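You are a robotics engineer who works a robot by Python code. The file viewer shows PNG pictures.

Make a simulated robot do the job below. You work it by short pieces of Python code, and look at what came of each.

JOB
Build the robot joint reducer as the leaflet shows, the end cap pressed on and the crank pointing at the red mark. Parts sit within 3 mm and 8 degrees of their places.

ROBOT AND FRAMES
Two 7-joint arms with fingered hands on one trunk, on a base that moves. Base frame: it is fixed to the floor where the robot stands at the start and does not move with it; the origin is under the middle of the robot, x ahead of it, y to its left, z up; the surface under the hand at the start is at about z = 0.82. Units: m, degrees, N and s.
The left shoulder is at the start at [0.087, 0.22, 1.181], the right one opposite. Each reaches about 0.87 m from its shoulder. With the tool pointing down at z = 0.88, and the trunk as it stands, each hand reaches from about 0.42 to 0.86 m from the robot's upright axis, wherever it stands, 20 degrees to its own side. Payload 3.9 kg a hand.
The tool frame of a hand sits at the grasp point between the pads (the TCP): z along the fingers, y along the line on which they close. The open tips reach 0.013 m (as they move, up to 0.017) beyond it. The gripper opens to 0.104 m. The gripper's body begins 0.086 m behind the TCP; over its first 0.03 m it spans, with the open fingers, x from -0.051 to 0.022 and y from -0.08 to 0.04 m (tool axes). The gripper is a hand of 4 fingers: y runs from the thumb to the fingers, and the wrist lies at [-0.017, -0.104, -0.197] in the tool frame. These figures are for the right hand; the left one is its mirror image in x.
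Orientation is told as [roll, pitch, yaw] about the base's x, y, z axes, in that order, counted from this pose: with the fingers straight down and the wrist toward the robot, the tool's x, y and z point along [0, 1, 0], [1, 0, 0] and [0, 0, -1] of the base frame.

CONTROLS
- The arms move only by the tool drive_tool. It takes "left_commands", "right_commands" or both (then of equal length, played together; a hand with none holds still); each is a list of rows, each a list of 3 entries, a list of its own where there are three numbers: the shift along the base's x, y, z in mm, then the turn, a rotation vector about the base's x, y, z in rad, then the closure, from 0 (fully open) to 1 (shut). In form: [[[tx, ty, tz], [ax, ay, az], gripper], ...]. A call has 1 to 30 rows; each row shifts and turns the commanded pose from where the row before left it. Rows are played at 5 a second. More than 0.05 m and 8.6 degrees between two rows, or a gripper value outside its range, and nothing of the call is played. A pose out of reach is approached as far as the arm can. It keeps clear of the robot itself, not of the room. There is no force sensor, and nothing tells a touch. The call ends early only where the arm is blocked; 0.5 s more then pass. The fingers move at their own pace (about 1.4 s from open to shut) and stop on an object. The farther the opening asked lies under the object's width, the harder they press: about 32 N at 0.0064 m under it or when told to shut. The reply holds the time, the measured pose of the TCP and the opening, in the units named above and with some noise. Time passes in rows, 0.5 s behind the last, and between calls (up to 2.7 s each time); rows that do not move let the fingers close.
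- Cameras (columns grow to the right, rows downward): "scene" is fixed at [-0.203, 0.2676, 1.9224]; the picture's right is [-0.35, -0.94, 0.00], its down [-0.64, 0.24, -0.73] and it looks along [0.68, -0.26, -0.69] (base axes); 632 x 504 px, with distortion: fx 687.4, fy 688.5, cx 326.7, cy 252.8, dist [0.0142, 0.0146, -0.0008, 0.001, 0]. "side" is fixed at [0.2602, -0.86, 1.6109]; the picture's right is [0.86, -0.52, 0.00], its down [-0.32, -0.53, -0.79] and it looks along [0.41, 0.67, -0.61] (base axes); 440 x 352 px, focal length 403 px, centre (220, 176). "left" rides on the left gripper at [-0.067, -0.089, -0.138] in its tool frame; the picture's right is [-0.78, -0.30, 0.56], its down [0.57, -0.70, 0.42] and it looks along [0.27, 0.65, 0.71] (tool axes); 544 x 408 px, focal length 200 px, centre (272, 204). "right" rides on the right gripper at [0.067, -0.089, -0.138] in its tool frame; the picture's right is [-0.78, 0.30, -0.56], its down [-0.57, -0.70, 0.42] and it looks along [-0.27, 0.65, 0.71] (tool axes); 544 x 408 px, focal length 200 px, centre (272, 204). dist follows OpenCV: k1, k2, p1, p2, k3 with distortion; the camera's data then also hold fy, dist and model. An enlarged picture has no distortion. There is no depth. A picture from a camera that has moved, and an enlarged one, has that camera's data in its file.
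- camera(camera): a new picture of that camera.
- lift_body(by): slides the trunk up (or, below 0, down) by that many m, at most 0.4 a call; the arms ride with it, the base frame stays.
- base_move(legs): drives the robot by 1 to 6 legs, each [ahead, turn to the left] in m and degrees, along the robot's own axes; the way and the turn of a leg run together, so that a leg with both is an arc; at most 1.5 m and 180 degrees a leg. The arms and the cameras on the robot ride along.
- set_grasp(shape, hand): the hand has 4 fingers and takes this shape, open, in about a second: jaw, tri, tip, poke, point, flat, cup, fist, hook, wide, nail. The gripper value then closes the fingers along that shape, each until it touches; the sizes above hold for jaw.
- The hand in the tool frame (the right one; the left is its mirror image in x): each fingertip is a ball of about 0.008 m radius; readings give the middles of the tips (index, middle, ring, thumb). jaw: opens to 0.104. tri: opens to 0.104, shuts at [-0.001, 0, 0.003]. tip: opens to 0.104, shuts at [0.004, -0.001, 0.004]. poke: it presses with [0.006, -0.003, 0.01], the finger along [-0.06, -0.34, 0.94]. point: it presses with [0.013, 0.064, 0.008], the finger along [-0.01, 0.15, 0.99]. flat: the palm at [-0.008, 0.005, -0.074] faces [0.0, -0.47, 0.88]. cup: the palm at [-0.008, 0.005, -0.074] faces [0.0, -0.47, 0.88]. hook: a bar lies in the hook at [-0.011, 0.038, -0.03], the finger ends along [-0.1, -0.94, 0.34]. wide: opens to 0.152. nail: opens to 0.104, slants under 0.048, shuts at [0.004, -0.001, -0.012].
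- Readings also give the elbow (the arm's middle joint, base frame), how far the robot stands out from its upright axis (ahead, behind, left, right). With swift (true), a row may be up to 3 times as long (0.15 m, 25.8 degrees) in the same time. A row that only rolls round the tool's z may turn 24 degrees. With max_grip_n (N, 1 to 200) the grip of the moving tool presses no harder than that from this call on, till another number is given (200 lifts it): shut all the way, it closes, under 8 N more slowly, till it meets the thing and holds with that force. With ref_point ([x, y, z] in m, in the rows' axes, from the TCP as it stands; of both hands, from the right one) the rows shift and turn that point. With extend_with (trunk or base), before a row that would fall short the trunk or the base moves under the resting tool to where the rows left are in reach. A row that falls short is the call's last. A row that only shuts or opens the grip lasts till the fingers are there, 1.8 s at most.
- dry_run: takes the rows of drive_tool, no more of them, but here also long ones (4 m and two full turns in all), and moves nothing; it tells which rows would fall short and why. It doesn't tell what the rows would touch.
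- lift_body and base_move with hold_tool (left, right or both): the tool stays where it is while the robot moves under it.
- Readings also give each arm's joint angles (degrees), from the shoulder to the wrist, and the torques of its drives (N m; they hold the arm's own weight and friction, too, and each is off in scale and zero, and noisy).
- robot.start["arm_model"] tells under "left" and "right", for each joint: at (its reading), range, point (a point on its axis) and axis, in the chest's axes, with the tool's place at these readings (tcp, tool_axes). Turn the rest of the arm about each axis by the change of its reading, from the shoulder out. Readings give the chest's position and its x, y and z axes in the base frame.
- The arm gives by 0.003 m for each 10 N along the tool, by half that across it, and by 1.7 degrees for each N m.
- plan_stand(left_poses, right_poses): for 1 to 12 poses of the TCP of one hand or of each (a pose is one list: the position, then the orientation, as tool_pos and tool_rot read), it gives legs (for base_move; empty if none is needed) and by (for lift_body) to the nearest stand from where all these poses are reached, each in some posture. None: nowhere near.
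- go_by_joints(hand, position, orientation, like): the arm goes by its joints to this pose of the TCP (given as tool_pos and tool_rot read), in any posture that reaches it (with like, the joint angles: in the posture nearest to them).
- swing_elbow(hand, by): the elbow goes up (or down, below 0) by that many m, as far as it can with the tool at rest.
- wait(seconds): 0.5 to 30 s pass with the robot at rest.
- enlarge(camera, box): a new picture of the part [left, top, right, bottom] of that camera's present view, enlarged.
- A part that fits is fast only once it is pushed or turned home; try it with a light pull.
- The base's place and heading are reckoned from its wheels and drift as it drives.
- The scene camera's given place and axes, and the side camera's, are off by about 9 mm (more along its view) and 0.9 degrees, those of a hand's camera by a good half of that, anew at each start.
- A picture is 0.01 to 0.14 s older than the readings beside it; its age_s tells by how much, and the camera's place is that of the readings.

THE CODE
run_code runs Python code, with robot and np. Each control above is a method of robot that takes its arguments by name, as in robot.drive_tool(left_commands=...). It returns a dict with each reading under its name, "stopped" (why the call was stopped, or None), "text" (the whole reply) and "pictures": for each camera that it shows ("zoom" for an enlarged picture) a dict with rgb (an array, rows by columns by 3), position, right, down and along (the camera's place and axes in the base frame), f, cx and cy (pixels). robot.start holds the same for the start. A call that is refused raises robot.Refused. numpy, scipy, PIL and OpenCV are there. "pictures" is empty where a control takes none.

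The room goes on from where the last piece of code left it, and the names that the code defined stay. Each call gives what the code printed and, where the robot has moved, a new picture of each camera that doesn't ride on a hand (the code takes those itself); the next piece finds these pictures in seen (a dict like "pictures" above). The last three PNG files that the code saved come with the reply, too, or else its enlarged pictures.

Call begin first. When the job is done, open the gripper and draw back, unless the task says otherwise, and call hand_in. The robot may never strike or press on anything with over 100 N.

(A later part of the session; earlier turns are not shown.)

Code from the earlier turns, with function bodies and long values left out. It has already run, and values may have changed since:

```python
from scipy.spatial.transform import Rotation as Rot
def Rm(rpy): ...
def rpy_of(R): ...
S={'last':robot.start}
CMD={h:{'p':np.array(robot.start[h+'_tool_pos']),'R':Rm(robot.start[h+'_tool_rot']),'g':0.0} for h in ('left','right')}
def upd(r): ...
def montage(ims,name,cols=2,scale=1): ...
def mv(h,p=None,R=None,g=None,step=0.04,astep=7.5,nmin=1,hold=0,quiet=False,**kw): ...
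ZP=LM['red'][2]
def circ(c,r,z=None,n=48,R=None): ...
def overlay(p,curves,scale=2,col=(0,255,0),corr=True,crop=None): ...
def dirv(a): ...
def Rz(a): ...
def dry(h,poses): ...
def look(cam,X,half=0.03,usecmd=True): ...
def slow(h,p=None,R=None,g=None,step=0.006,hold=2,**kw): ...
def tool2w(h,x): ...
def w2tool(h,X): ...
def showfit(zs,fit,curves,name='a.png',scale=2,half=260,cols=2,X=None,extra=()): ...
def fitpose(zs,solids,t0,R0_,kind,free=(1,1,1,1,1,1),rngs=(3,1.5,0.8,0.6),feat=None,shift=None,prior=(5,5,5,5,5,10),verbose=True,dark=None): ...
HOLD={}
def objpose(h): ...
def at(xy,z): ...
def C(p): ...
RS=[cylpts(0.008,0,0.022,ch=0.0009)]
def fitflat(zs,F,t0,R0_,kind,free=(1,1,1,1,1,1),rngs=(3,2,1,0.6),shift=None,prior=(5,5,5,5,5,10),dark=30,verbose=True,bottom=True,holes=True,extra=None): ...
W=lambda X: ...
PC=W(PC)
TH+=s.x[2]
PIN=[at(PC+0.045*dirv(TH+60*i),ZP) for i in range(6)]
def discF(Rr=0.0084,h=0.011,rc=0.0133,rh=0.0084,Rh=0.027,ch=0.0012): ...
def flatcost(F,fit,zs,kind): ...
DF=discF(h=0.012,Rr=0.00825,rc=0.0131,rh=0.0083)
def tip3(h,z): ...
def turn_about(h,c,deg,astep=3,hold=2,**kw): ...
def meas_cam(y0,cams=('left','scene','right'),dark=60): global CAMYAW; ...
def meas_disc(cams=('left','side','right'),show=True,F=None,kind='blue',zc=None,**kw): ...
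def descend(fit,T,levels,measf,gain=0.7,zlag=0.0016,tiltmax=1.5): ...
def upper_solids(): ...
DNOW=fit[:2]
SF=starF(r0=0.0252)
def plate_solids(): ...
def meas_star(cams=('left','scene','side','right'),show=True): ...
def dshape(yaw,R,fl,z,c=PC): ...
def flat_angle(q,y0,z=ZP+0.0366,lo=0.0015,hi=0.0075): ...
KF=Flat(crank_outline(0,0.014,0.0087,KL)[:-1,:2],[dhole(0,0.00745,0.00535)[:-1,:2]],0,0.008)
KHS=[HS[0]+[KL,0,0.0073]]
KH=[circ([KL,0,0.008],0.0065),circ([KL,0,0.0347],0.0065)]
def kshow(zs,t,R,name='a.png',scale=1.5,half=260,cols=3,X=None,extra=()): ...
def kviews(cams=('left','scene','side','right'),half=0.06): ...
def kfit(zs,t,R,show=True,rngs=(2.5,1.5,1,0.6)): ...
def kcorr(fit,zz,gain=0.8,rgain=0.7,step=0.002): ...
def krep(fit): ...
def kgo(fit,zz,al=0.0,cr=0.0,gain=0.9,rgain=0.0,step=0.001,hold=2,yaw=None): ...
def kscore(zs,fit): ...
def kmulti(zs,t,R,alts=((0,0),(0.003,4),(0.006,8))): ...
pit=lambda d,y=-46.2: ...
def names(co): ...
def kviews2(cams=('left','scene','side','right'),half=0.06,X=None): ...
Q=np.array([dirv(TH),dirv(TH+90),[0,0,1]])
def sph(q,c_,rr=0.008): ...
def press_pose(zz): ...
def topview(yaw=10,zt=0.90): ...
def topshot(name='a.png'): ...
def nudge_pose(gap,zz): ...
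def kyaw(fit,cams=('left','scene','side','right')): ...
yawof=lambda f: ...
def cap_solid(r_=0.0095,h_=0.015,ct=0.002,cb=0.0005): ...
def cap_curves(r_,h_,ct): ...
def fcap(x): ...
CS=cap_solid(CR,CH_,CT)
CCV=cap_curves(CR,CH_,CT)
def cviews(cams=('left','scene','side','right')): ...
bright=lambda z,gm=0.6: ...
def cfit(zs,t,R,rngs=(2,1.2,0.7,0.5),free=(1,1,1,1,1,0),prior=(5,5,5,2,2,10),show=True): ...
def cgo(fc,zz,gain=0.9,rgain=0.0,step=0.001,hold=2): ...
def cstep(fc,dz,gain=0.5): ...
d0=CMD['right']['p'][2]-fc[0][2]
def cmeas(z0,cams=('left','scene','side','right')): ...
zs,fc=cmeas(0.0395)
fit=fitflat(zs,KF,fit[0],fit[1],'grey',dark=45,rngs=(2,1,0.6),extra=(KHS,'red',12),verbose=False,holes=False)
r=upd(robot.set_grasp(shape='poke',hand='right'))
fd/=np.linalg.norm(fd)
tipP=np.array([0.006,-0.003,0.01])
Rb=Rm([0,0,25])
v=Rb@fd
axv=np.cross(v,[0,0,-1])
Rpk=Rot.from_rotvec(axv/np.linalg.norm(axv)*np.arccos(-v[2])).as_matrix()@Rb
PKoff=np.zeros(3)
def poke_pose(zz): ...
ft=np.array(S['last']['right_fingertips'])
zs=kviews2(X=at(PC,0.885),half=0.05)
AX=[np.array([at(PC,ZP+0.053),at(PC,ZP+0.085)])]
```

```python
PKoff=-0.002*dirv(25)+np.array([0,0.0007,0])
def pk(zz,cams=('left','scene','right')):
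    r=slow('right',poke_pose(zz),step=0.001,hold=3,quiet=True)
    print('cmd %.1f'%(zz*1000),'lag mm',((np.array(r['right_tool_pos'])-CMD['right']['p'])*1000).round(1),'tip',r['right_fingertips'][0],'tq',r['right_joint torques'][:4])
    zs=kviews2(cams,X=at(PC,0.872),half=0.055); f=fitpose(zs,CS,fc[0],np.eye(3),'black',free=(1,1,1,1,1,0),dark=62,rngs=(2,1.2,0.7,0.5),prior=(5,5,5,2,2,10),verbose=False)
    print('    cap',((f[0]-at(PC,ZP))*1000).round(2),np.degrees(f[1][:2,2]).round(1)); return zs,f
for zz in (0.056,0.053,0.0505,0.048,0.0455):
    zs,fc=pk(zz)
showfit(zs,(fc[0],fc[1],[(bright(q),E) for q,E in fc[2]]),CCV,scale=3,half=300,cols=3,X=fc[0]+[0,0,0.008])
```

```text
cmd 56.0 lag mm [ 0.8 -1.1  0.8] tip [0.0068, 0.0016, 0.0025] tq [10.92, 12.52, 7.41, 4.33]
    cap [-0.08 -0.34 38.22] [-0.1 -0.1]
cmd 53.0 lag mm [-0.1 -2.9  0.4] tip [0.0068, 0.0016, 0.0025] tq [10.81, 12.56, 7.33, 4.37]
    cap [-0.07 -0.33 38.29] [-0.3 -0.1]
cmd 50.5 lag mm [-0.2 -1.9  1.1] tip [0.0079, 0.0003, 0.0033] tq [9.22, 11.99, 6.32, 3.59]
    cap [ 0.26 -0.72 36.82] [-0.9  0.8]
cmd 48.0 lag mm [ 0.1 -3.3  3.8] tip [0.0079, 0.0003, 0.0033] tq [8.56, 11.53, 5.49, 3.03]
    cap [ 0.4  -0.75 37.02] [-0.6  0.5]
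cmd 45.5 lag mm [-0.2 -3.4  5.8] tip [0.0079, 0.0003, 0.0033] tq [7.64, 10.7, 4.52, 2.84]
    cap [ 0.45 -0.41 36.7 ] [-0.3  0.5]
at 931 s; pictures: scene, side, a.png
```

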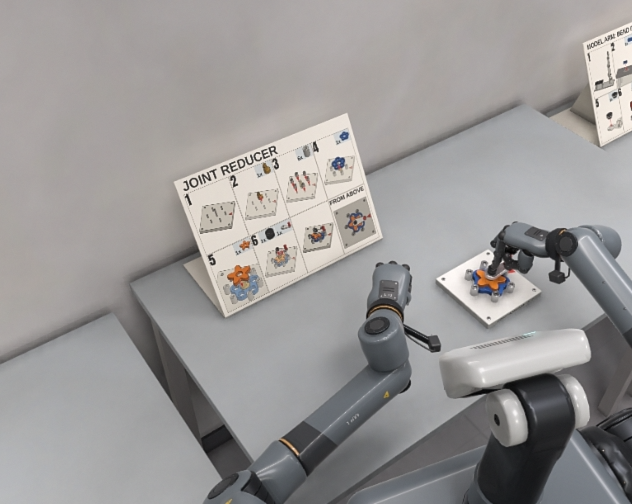

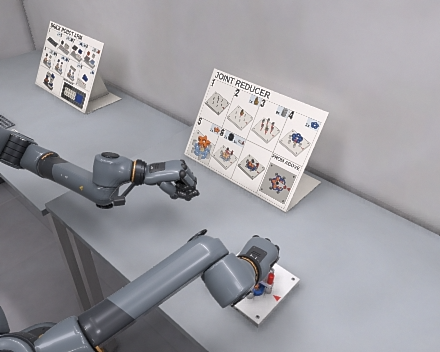

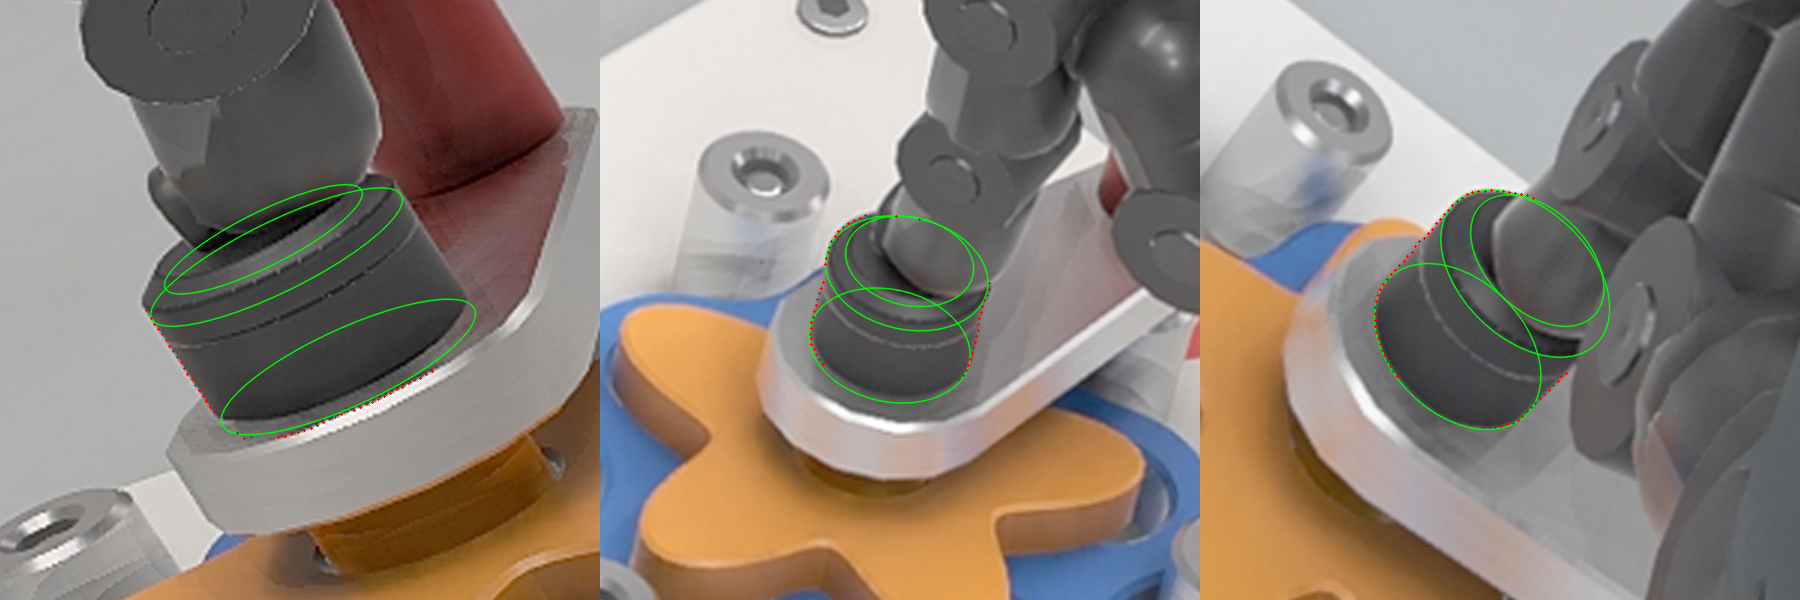

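```python
am=robot.start['arm_model']['right']; print(type(am), str(am)[:900])
```

```text
<class 'dict'> {'at': [29.04, 129.47, -22.54, 132.22, 100.77, -43.62, 41.39], 'range': [[-66.0, 170.0], [-23.0, 147.0], [-147.0, 147.0], [2.0, 144.0], [-164.0, 164.0], [-115.0, 115.0], [-172.0, 172.0]], 'point': [[0.0698, -0.1535, 0.0001], [0.0798, -0.2222, 0.0026], [0.0638, -0.2904, 0.0538], [0.0557, -0.4524, 0.1784], [0.1639, -0.422, 0.1659], [0.3932, -0.3626, 0.1285], [0.4263, -0.3626, 0.0846]], 'axis': [[0.0, -0.9553, 0.2956], [-0.8742, -0.1435, -0.4639], [-0.1842, -0.786, 0.5902], [-0.08, 0.6104, 0.788], [0.8492, 0.4557, -0.2668], [0.5277, -0.7505, 0.3978], [0.6016, -0.0003, -0.7988]], 'slides': [False, False, False, False, False, False, False], 'tcp': [0.4976, -0.3459, -0.0681], 'tool_axes': [[0.0005, 1.0, 0.0], [1.0, -0.0005, -0.0002], [-0.0002, 0.0, -1.0]]}
at 931 s; pictures: none, as the robot has not moved
```

```python
def jac(r):
    pts=np.array(am['point']); axs=np.array(am['axis']); tcp=np.array(am['tcp']); dq=np.radians(np.array(r['right_joint angles'])-am['at'])
    for i in range(7):
        Ri=Rot.from_rotvec(axs[i]*dq[i]).as_matrix(); c0=pts[i].copy()
        pts[i+1:]=(pts[i+1:]-c0)@Ri.T+c0; axs[i+1:]=axs[i+1:]@Ri.T; tcp=Ri@(tcp-c0)+c0
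    return np.array([np.cross(axs[i],tcp-pts[i]) for i in range(7)]),tcp+r['chest position']
J,tc=jac(S['last']); print(J.round(2),tc.round(3),S['last']['right_tool_pos'])
tq0=np.array([10.86,12.54,7.37,4.35])
def force(r):
    J,_=jac(r); d=np.array(r['right_joint torques'][:4])-tq0; jz=J[:4,2]; return -(jz@d)/(jz@jz)
print('F',force(S['last']))
for zz in (0.0425,0.0395,0.0365):
    r=slow('right',poke_pose(zz),step=0.001,hold=3,quiet=True)
    print('cmd %.1f'%(zz*1000),'lag',((np.array(r['right_tool_pos'])-CMD['right']['p'])*1000).round(1),r['right_tool_rot'],'tip',r['right_fingertips'][0],'F %.1f'%force(r))
    if force(r)>22: break
zs=[look(c_,at(PC,0.885),0.03) for c_ in ('left','scene','right')]; montage([bright(z) for z in zs],'a.png',3)
```

```text
[[ 0.34  0.17  0.54]
 [-0.02 -0.39  0.23]
 [ 0.12 -0.25  0.43]
 [ 0.04  0.39  0.27]
 [-0.02  0.2   0.03]
 [ 0.17 -0.04  0.14]
 [-0.01  0.03  0.02]] [ 0.632 -0.424  0.898] [0.6396, -0.4169, 0.8978]
F 6.266347173290796
cmd 42.5 lag [-0.4 -3.1  9.1] [3.4, -20.6, 24.8] tip [0.0079, 0.0003, 0.0033] F 11.4
cmd 39.5 lag [-1.6 -2.8 10.6] [3.4, -20.5, 24.8] tip [0.0079, 0.0003, 0.0033] F 13.5
cmd 36.5 lag [-1.5 -2.4 13.5] [3.4, -20.8, 24.7] tip [0.0079, 0.0003, 0.0033] F 16.3
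at 935 s; pictures: scene, side, a.png
```

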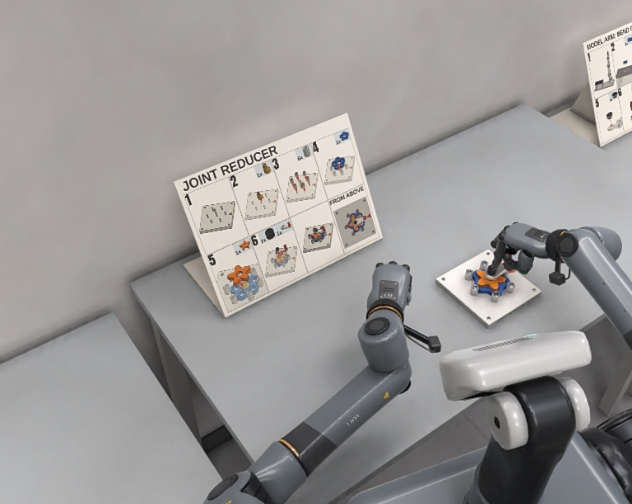

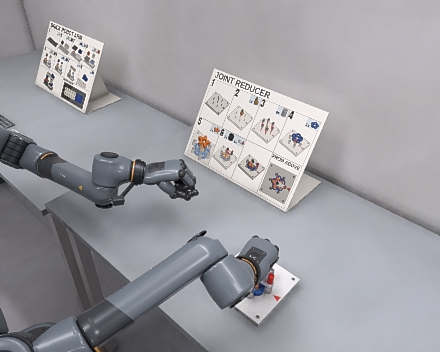

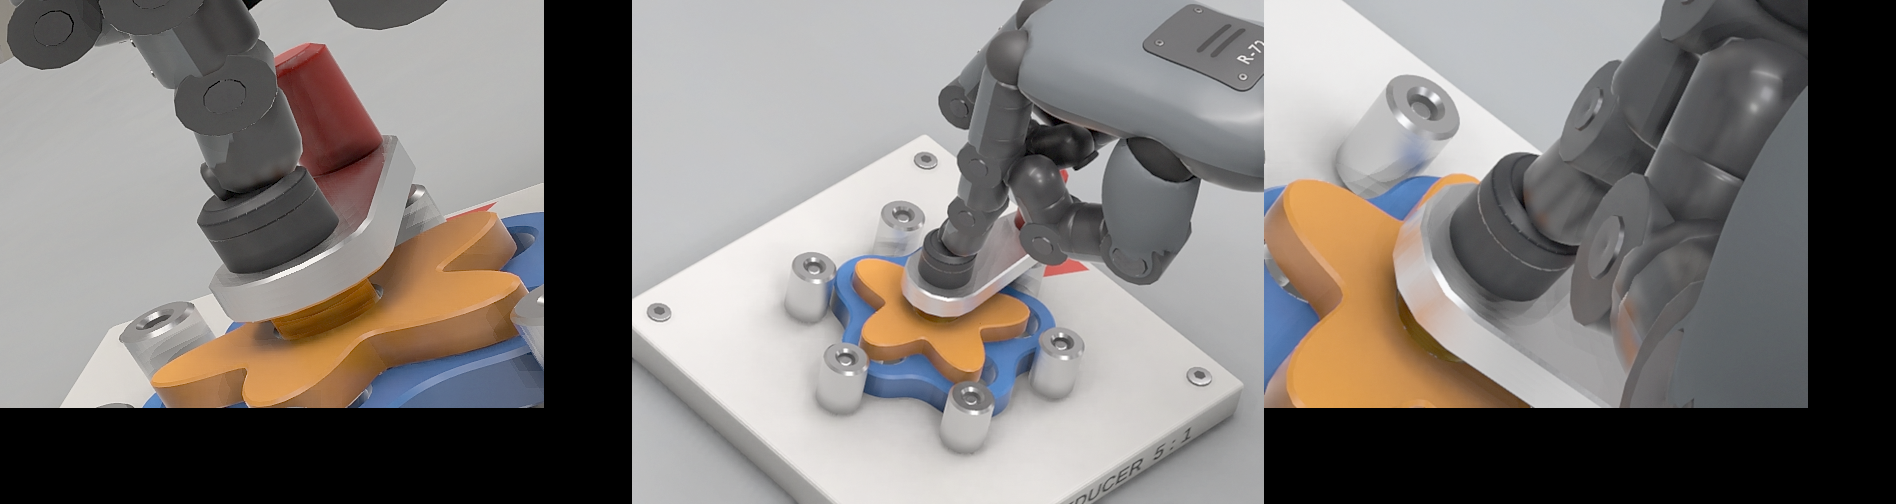

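```python
slow('right',poke_pose(0.056),step=0.002,hold=0,quiet=True)
slow('right',poke_pose(0.11),step=0.012,hold=0,quiet=True)
mv('right',at(PC,0.95),Rm([0,0,32]),step=0.015,astep=5,hold=2,quiet=True)
zs,fc=cmeas(0.0378)
fit=fitflat(zs,KF,fit[0],fit[1],'grey',dark=45,rngs=(2,1,0.6),extra=(KHS,'red',12),verbose=False,holes=False); krep(fit)
montage([bright(look('left',at(PC,0.875),0.02),0.55)],'c.png',1,scale=2)
```

```text
t [ 0.6394 -0.4071  0.8748] yaw 0.0 axis tilt xy [-0.6  0.3] sd [ 0.12  0.12  0.11  0.6   0.68 10.  ] n [87, 83, 83, 114] shift [-0.1  0.   0.1  0.  -0.   0.  -0.3 -0.3]
  vs pin [ 5.00e-02 -1.00e-02  3.84e+01] w 0.0
  along/cross/z [-0.38  0.06 28.69] pitch/roll [3.3 0.4] yaw -74.0 w 0.0
at 941 s; pictures: scene, side, a.png, c.png
```

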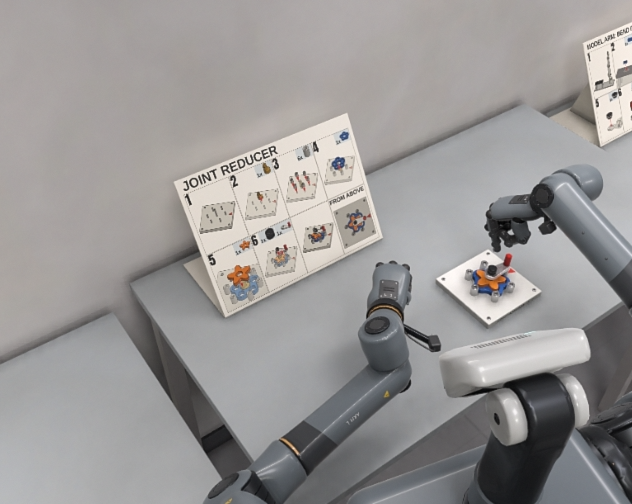

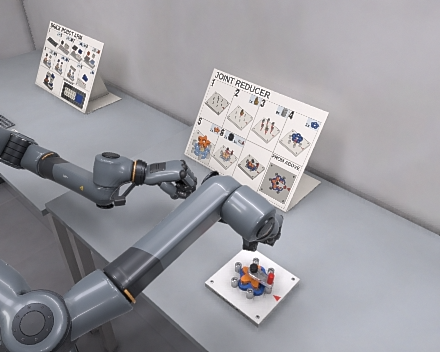

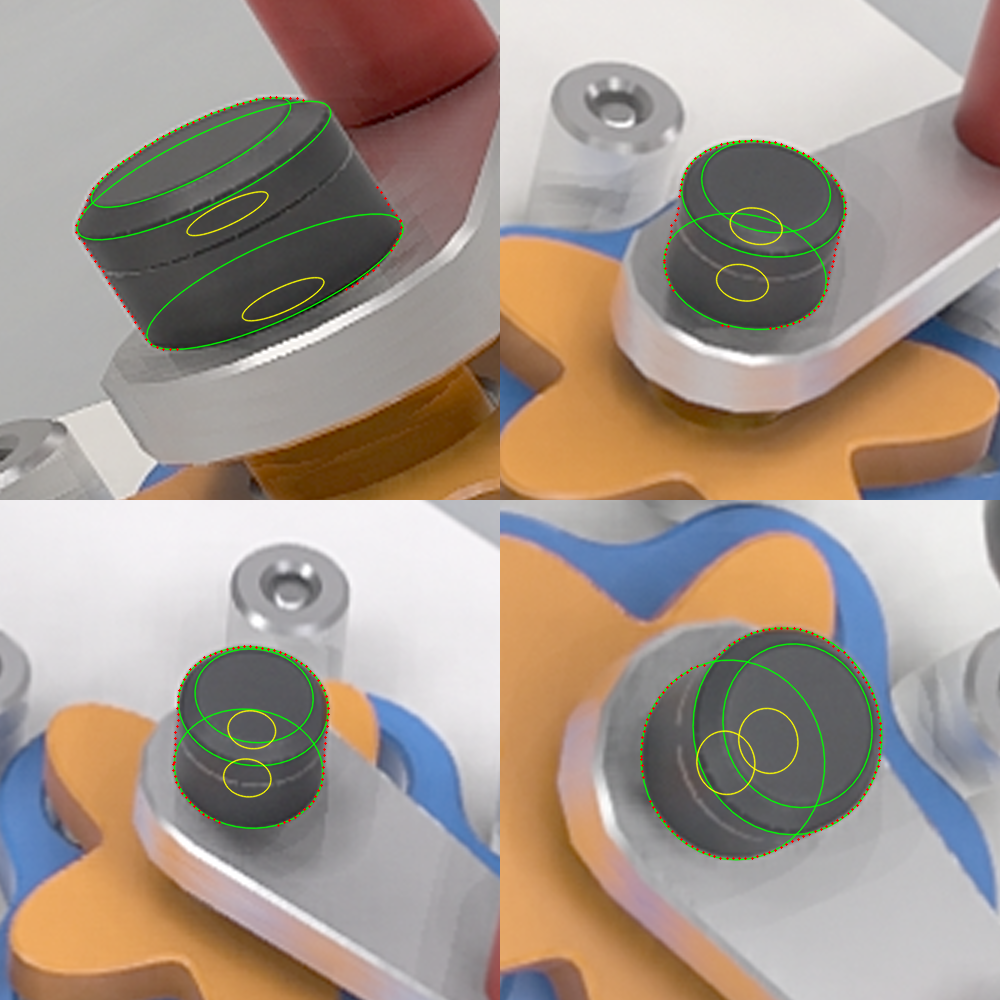

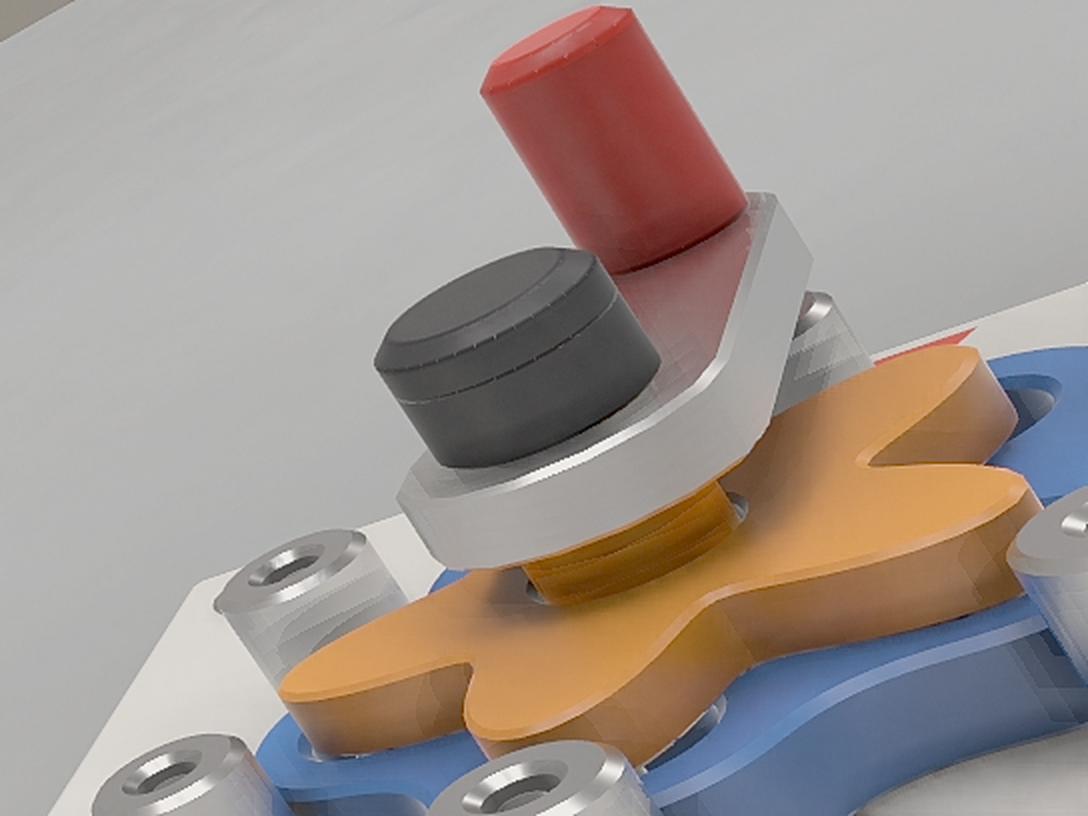

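```python
upd(robot.set_grasp(shape='tri',hand='right')); CMD['right']['g']=0
Rg=Rm([0,0,32]); pg=at(PC,ZP+0.0384+0.0135)-Rg@np.array([-0.0025,-0.0022,0])+[0,0.0015,0]
mv('right',pg+[0,0,0.05],Rg,g=0.68,step=0.015,hold=3,quiet=True)
slow('right',pg+[0,0,0.012],step=0.008,hold=0,quiet=True); slow('right',pg,step=0.003)
mv('right',g=1.0,max_grip_n=3,quiet=True); r=mv('right',nmin=5,quiet=True); print(r['right_fingertips'],r['right_gripper_width'])
def capz():
    zs=kviews2(('left','scene'),X=at(PC,0.872),half=0.055); return zs
za=look('left',at(PC,0.88),0.02); pa=np.array(r['right_tool_pos'])
r=slow('right',pg+[0,0,0.003],step=0.0007,hold=3); print(r['right_fingertips'],r['right_gripper_width'],(np.array(r['right_tool_pos'])-pa)*1000)
zb=look('left',at(PC,0.88),0.02)
montage([bright(za,0.55),bright(zb,0.55)],'a.png',2,scale=1.7)
```

```text
right pos [0.6398, -0.4033, 0.8901] rot [0.0, 0.2, 32.3] w 0.0324 stop None t 946.1 err mm [-0.  -1.   1.8]
[[0.0082, 0.01, 0.0036], [-0.0104, 0.0125, 0.0042], [-0.0295, -0.0065, -0.0594], [-0.0006, -0.0178, 0.003]] 0.0114
right pos [0.6389, -0.4037, 0.8914] rot [0.0, 0.2, 32.3] w 0.0113 stop None t 950.3 err mm [-0.9 -1.4  0.1]
[[0.0082, 0.01, 0.0036], [-0.0104, 0.0125, 0.0042], [-0.0295, -0.0065, -0.0594], [-0.0006, -0.0178, 0.003]] 0.0113 [-1.  -0.5  1.4]
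at 950 s; pictures: scene, side, a.png
```

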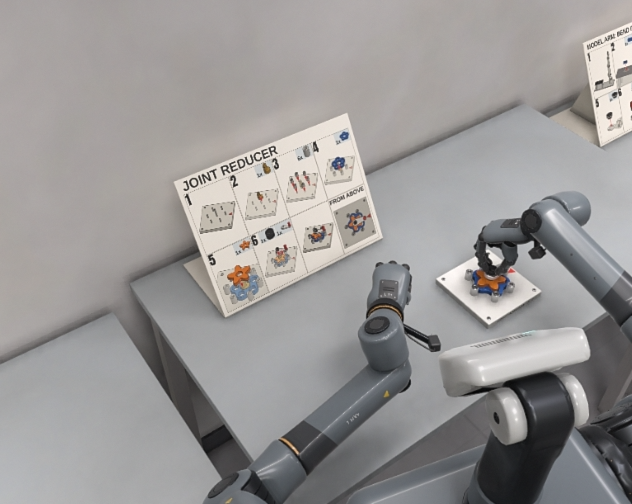

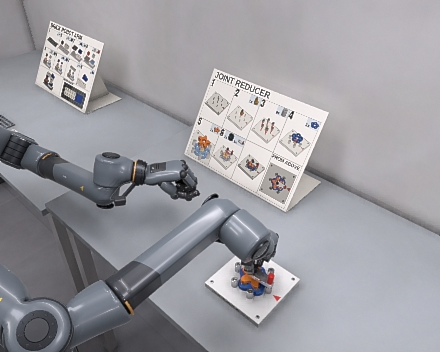

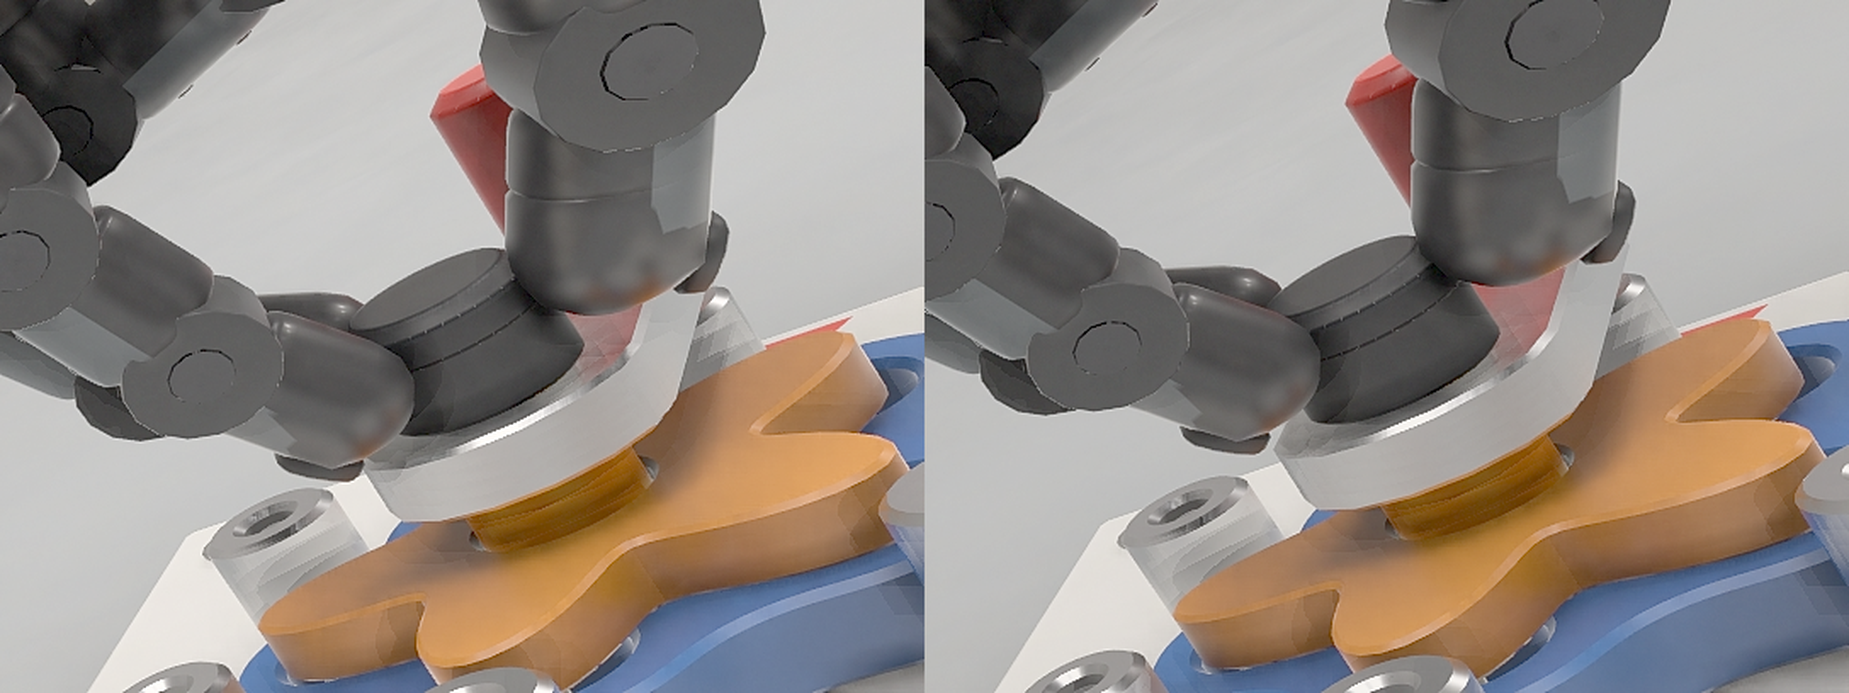

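```python
mv('right',g=0.78,nmin=3,hold=2,quiet=True,max_grip_n=10); mv('right',g=0.68,nmin=2,hold=1,quiet=True)
slow('right',CMD['right']['p']+[0,0,0.02],step=0.004,quiet=True,hold=0)
slow('right',CMD['right']['p']+[0,0,0.04],step=0.012,quiet=True)
topview(yaw=10,zt=0.92)
zs=kviews2(X=at(PC,0.858),half=0.065)
print('cap'); fc=cfit(zs,at(PC,ZP+0.0384),np.eye(3),show=False)
print('crank'); fit=fitflat(zs,KF,fit[0],fit[1],'grey',dark=45,rngs=(2,1,0.6),extra=(KHS,'red',12),verbose=False,holes=False); krep(fit); print('  vs mark %.1f'%(yawof(fit)-TH))
print('star'); fs=fitflat(zs,SF,at(PC,ZP+0.0013),Rz(32),'orange',dark=20,rngs=(3,1.5,0.6),holes=False); print('  ',(Q@(fs[0]-at(PC,ZP))*1000).round(1),'yaw vs leaflet %.1f'%((yawof(fs)-(TH+180)+36)%72-36))
print('disc'); print(DNOW if not isinstance(DNOW,tuple) else (DNOW[0],yawof(DNOW)))
fd_=fitflat(zs,DF,at(PC,ZP)+0.0047*dirv(TH),Rz(TH),'blue',dark=20,rngs=(3,1.5,0.6),holes=False); print('  ',(Q@(fd_[0]-at(PC,ZP))*1000).round(1),'yaw vs leaflet %.1f'%((yawof(fd_)-TH+36)%72-36))
print('rollers')
for i in range(6):
    fr_=fitpose(zs,RS,at(PIN[i],ZP),np.eye(3),'grey',free=(1,1,1,0,0,0),rngs=(1.5,0.7),verbose=False); print('  ',i,((fr_[0]-at(PIN[i],ZP))*1000).round(1))
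cur=[c_@fs[1].T+fs[0] for c_ in SF.curves()[:1]]+[(c_@fd_[1].T+fd_[0],(255,255,0)) for c_ in DF.curves()[:1]]
montage([overlay(q,cur,1.6,crop=(at(PC,0.858),340)) for q in zs],'a.png',2)
```

```text
cap
t [ 0.6393 -0.4071  0.8748] yaw -0.0 axis tilt xy [0.2 0.8] sd [ 0.13  0.13  0.11  0.79  0.71 10.  ] n [91, 84, 82, 122] shift [-0.  -0.   0.1  0.1 -0.   0.1 -0.6 -1.2]
  vs pin [ 0.04 -0.04 38.4 ] w 0.0331
crank
  along/cross/z [-5.100e-01  1.000e-02  2.877e+01] pitch/roll [3.5 0.4] yaw -73.8 w 0.0331
  vs mark 0.4
star
t [ 0.6393 -0.4074  0.8379] yaw 28.8 axis tilt xy [0.1 0.4] sd [0.11 0.12 0.1  0.21 0.17 0.1 ] n [112, 149, 131, 210] shift [ 0.   0.   0.  -0.   0.1  0.1 -0.4 -1.6]
   [ 0.3 -0.1  1.5] yaw vs leaflet -5.0
disc
(array([ 0.64261858, -0.41081085,  0.83646994]), np.float64(-79.7656839154313))
t [ 0.6411 -0.4113  0.8362] yaw -77.3 axis tilt xy [ 0.4 -0. ] sd [0.09 0.1  0.1  0.15 0.15 0.12] n [72, 137, 141, 250] shift [-0.1 -0.2  0.1  0.1 -0.2  0.1 -1.3 -0.8]
   [ 4.5  0.6 -0.2] yaw vs leaflet -3.1
rollers
   0 [-0.1  0.1  3.1]
   1 [ 0.   0.1 -0. ]
   2 [-0.   0.  -0.1]
   3 [-0.2  0.1 -0.7]
   4 [-0.1  0.3 -0.8]
   5 [-0.1 -0.1 -0.1]
at 959 s; pictures: scene, side, a.png
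```

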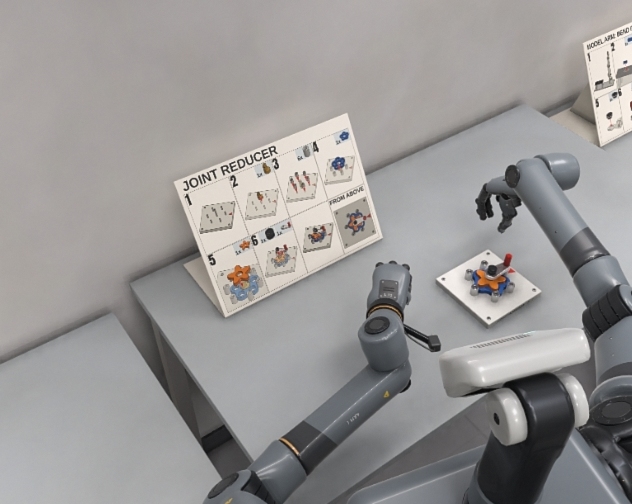

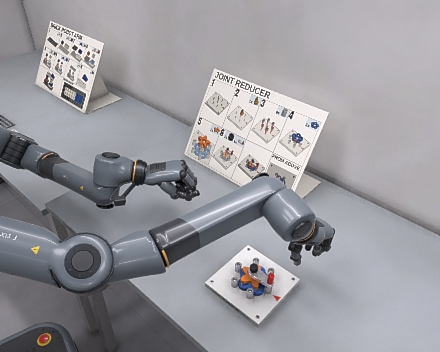

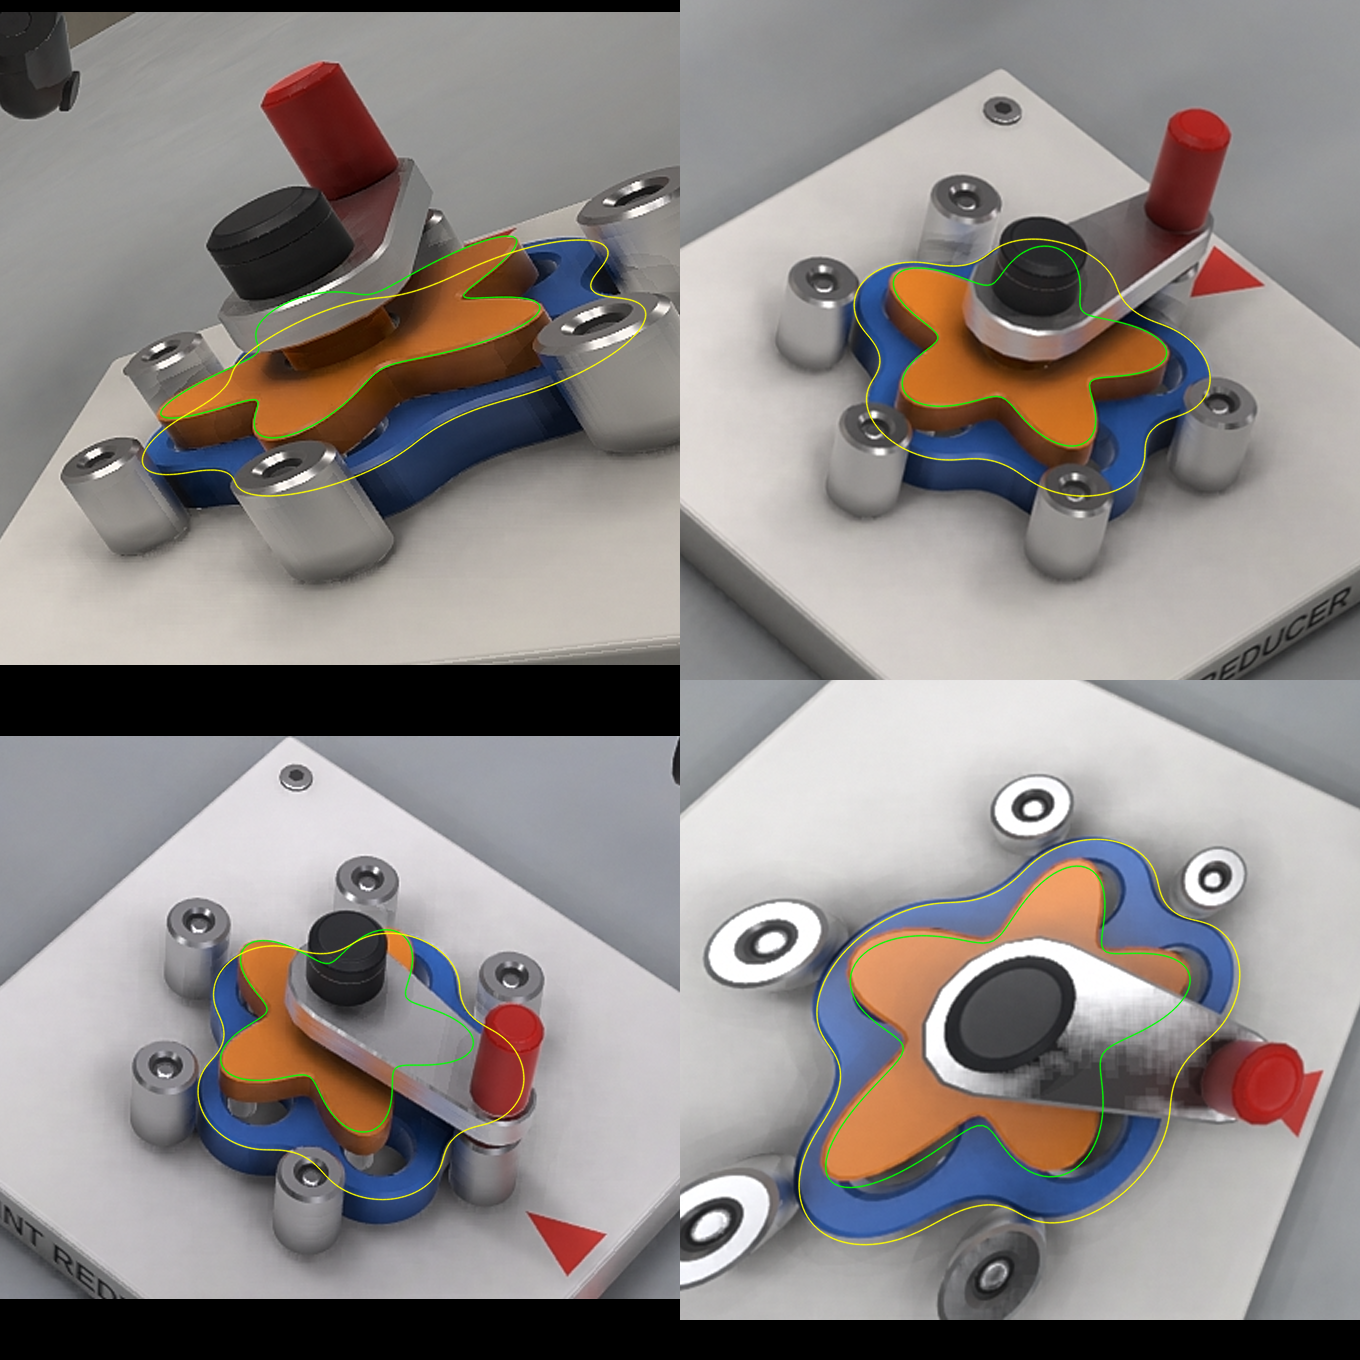

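```python
z2=[look(c_,at(PIN[0],ZP+0.012),0.02) for c_ in ('side','scene')]
ims=[overlay(z,[c_+at(PIN[0],ZP) if c_[:,2].max()<0.1 and False else c_ for c_ in (circ(at(PIN[0],ZP+0.0005),0.008),circ(at(PIN[0],ZP+0.0213),0.008))],4,crop=(at(PIN[0],ZP+0.012),300)) for z in z2]
ims+=[overlay(z2[0],[],4,crop=(at(PIN[0],ZP+0.012),300))]
montage(ims,'a.png',3); print(PIN[0], RS[0].min(0),RS[0].max(0))
```

```text
[ 0.65156903 -0.45040452  0.83641889] [-0.008 -0.008  0.   ] [0.008 0.008 0.022]
at 959 s; pictures: a.png
```

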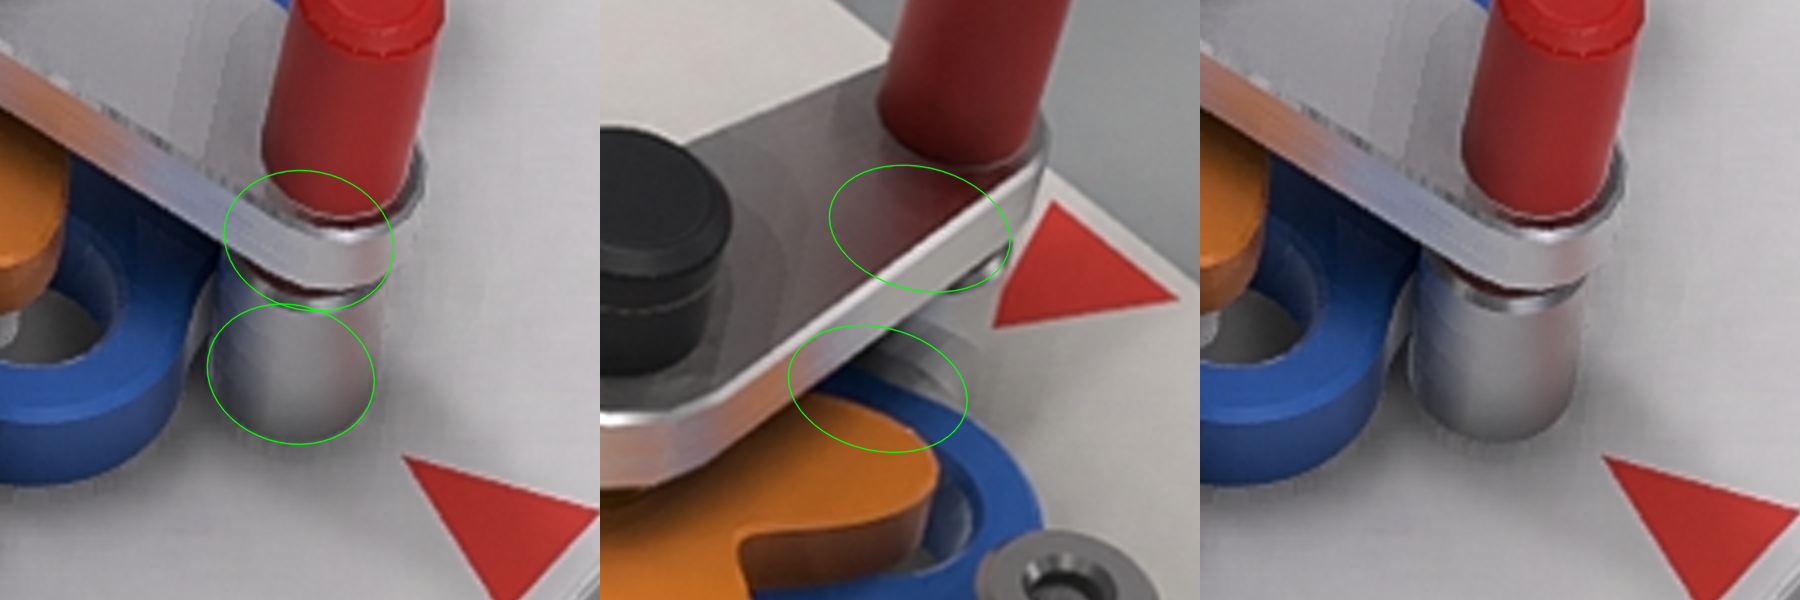

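```python
mv('right',at(CMD['right']['p'],0.945),step=0.015,quiet=True)
upd(robot.set_grasp(shape='tip',hand='right')); CMD['right']['g']=0
TI=np.array([0.0093,0.026,0]); TT=np.array([0,-0.028,0])
def hpose(a,side,zz=0.052,gap=0):
    R_=Rm([0,0,a+90]); H_=at(PC,ZP+zz)+0.0468*dirv(a)
    return (H_+(0.0145+gap)*dirv(a+90)-R_@TI if side=='i' else H_-(0.0145+gap)*dirv(a+90)-R_@TT),R_
def allmeas(ky,sy,dy,cams=('left','scene','side','right'),show=True):
    zs=kviews2(cams,X=at(PC,0.858),half=0.065)
    Rk=Rot.from_rotvec(np.radians(3.2)*dirv(ky+90)).as_matrix()@Rz(ky)
    fk=fitflat(zs,KF,at(PC,ZP+0.0288),Rk,'grey',dark=45,rngs=(3,2,1,0.6),extra=(KHS,'red',12),verbose=False,holes=False)
    fs=fitflat(zs,SF,at(PC,ZP+0.0013),Rz(sy),'orange',dark=20,rngs=(3,1.5,0.6),holes=False,verbose=False)
    fd_=fitflat(zs,DF,at(PC,ZP)+0.0046*dirv(ky),Rz(dy),'blue',dark=20,rngs=(3,1.5,0.6),holes=False,verbose=False)
    print('  crank %.1f z %.1f | star %.1f'%(yawof(fk)-TH,(fk[0][2]-ZP)*1000,(yawof(fs)-(TH+180)+36)%72-36),(Q@(fs[0]-at(PC,ZP))*1000).round(1),'| disc %.1f'%((yawof(fd_)-TH+36)%72-36),(Q@(fd_[0]-at(PC,ZP))*1000).round(1))
    if show:
        cur=[c_@fs[1].T+fs[0] for c_ in SF.curves()[:1]]+[(c_@fd_[1].T+fd_[0],(255,255,0)) for c_ in DF.curves()[:1]]+[(c_@fk[1].T+fk[0],(0,255,255)) for c_ in KF.curves()[:1]+KH]
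        montage([overlay(q,cur,1.4,crop=(at(PC,0.858),300)) for q in zs],'a.png',2)
    return fk,fs,fd_
mv('right',*hpose(TH,'i',0.10,0.005),g=0.63,step=0.02,hold=3,quiet=True)
slow('right',*hpose(TH,'i',0.052,0.005),step=0.008,quiet=True)
slow('right',*hpose(TH,'i'),step=0.002,quiet=True,hold=0)
turn_about('right',PC,-24,astep=1.5)
slow('right',*hpose(TH-24,'i',gap=0.009),step=0.0015,quiet=True)
fk,fs,fd_=allmeas(TH-20,32,-74)
```

```text
right pos [0.619, -0.4624, 0.8891] rot [0.1, -0.1, -7.7] w 0.0385 stop None t 968.9 err [-0.9 -1.4  0.7]
  crank -16.9 z 28.8 | star -1.2 [ 0.1 -0.4  1.5] | disc 0.3 [ 4.5 -0.9 -0.1]
at 971 s; pictures: scene, side, a.png
```

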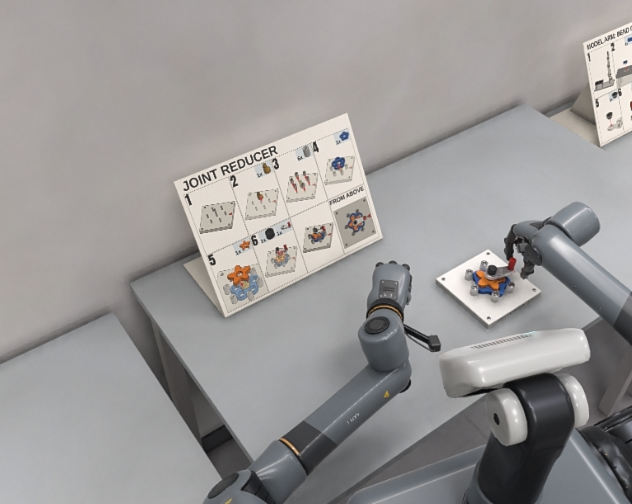

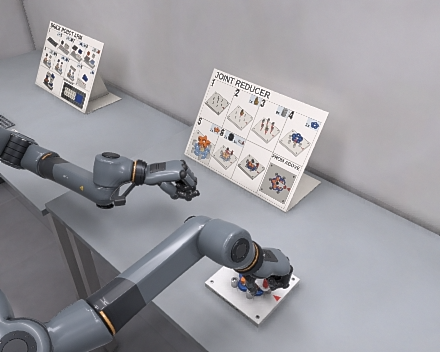

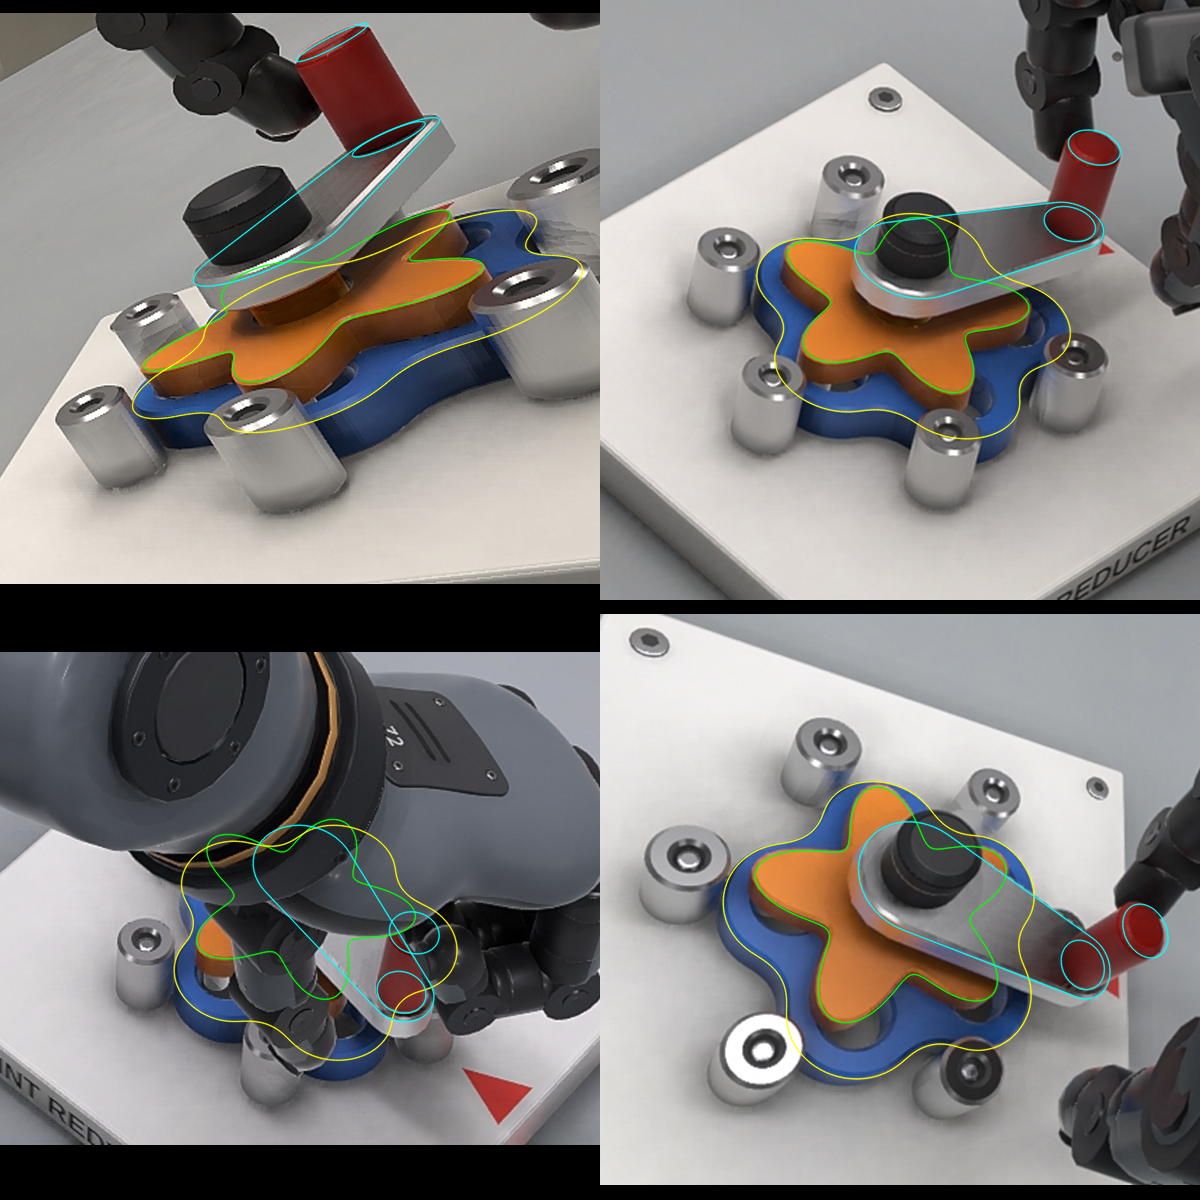

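```python
slow('right',*hpose(TH-17,'t',gap=0.003),step=0.004,quiet=True,hold=0)
slow('right',*hpose(TH-17,'t'),step=0.0015,quiet=True,hold=0)
turn_about('right',PC,16,astep=1.5)
a_=TH-1; ky=TH-5
for it in range(7):
    slow('right',*hpose(a_,'t',gap=0.008),step=0.0015,quiet=True)
    print('cmd %.1f'%(a_-TH),end=''); fk,fs,fd_=allmeas(ky,32.5,-74,cams=('left','scene','right'))
    e_=TH-yawof(fk)
    if e_<0.45: break
    da=min(3.0,e_*0.8); a_+=da; ky=yawof(fk)+da
    slow('right',*hpose(a_,'t'),step=0.001,quiet=True,hold=2)
```

```text
right pos [0.664, -0.45, 0.8914] rot [-0.1, -0.1, 15.1] w 0.0382 stop None t 975.6 err [-0.3 -1.1  3. ]
cmd -1.0  crank -9.1 z 28.0 | star 1.8 [-0.2 -0.4  1.6] | disc 0.5 [ 4.7 -0.6 -0.2]
cmd 2.0  crank -5.8 z 28.6 | star 2.5 [-0.2 -0.5  1.6] | disc 0.5 [ 4.8 -0.4 -0.3]
cmd 5.0  crank -2.0 z 28.4 | star 2.9 [-0.1 -0.4  1.6] | disc 0.8 [ 4.8 -0.1 -0.2]
cmd 6.6  crank -0.4 z 28.6 | star 3.0 [-0.1 -0.3  1.6] | disc 1.0 [ 4.8 -0.  -0.2]
at 990 s; pictures: scene, side, a.png
```

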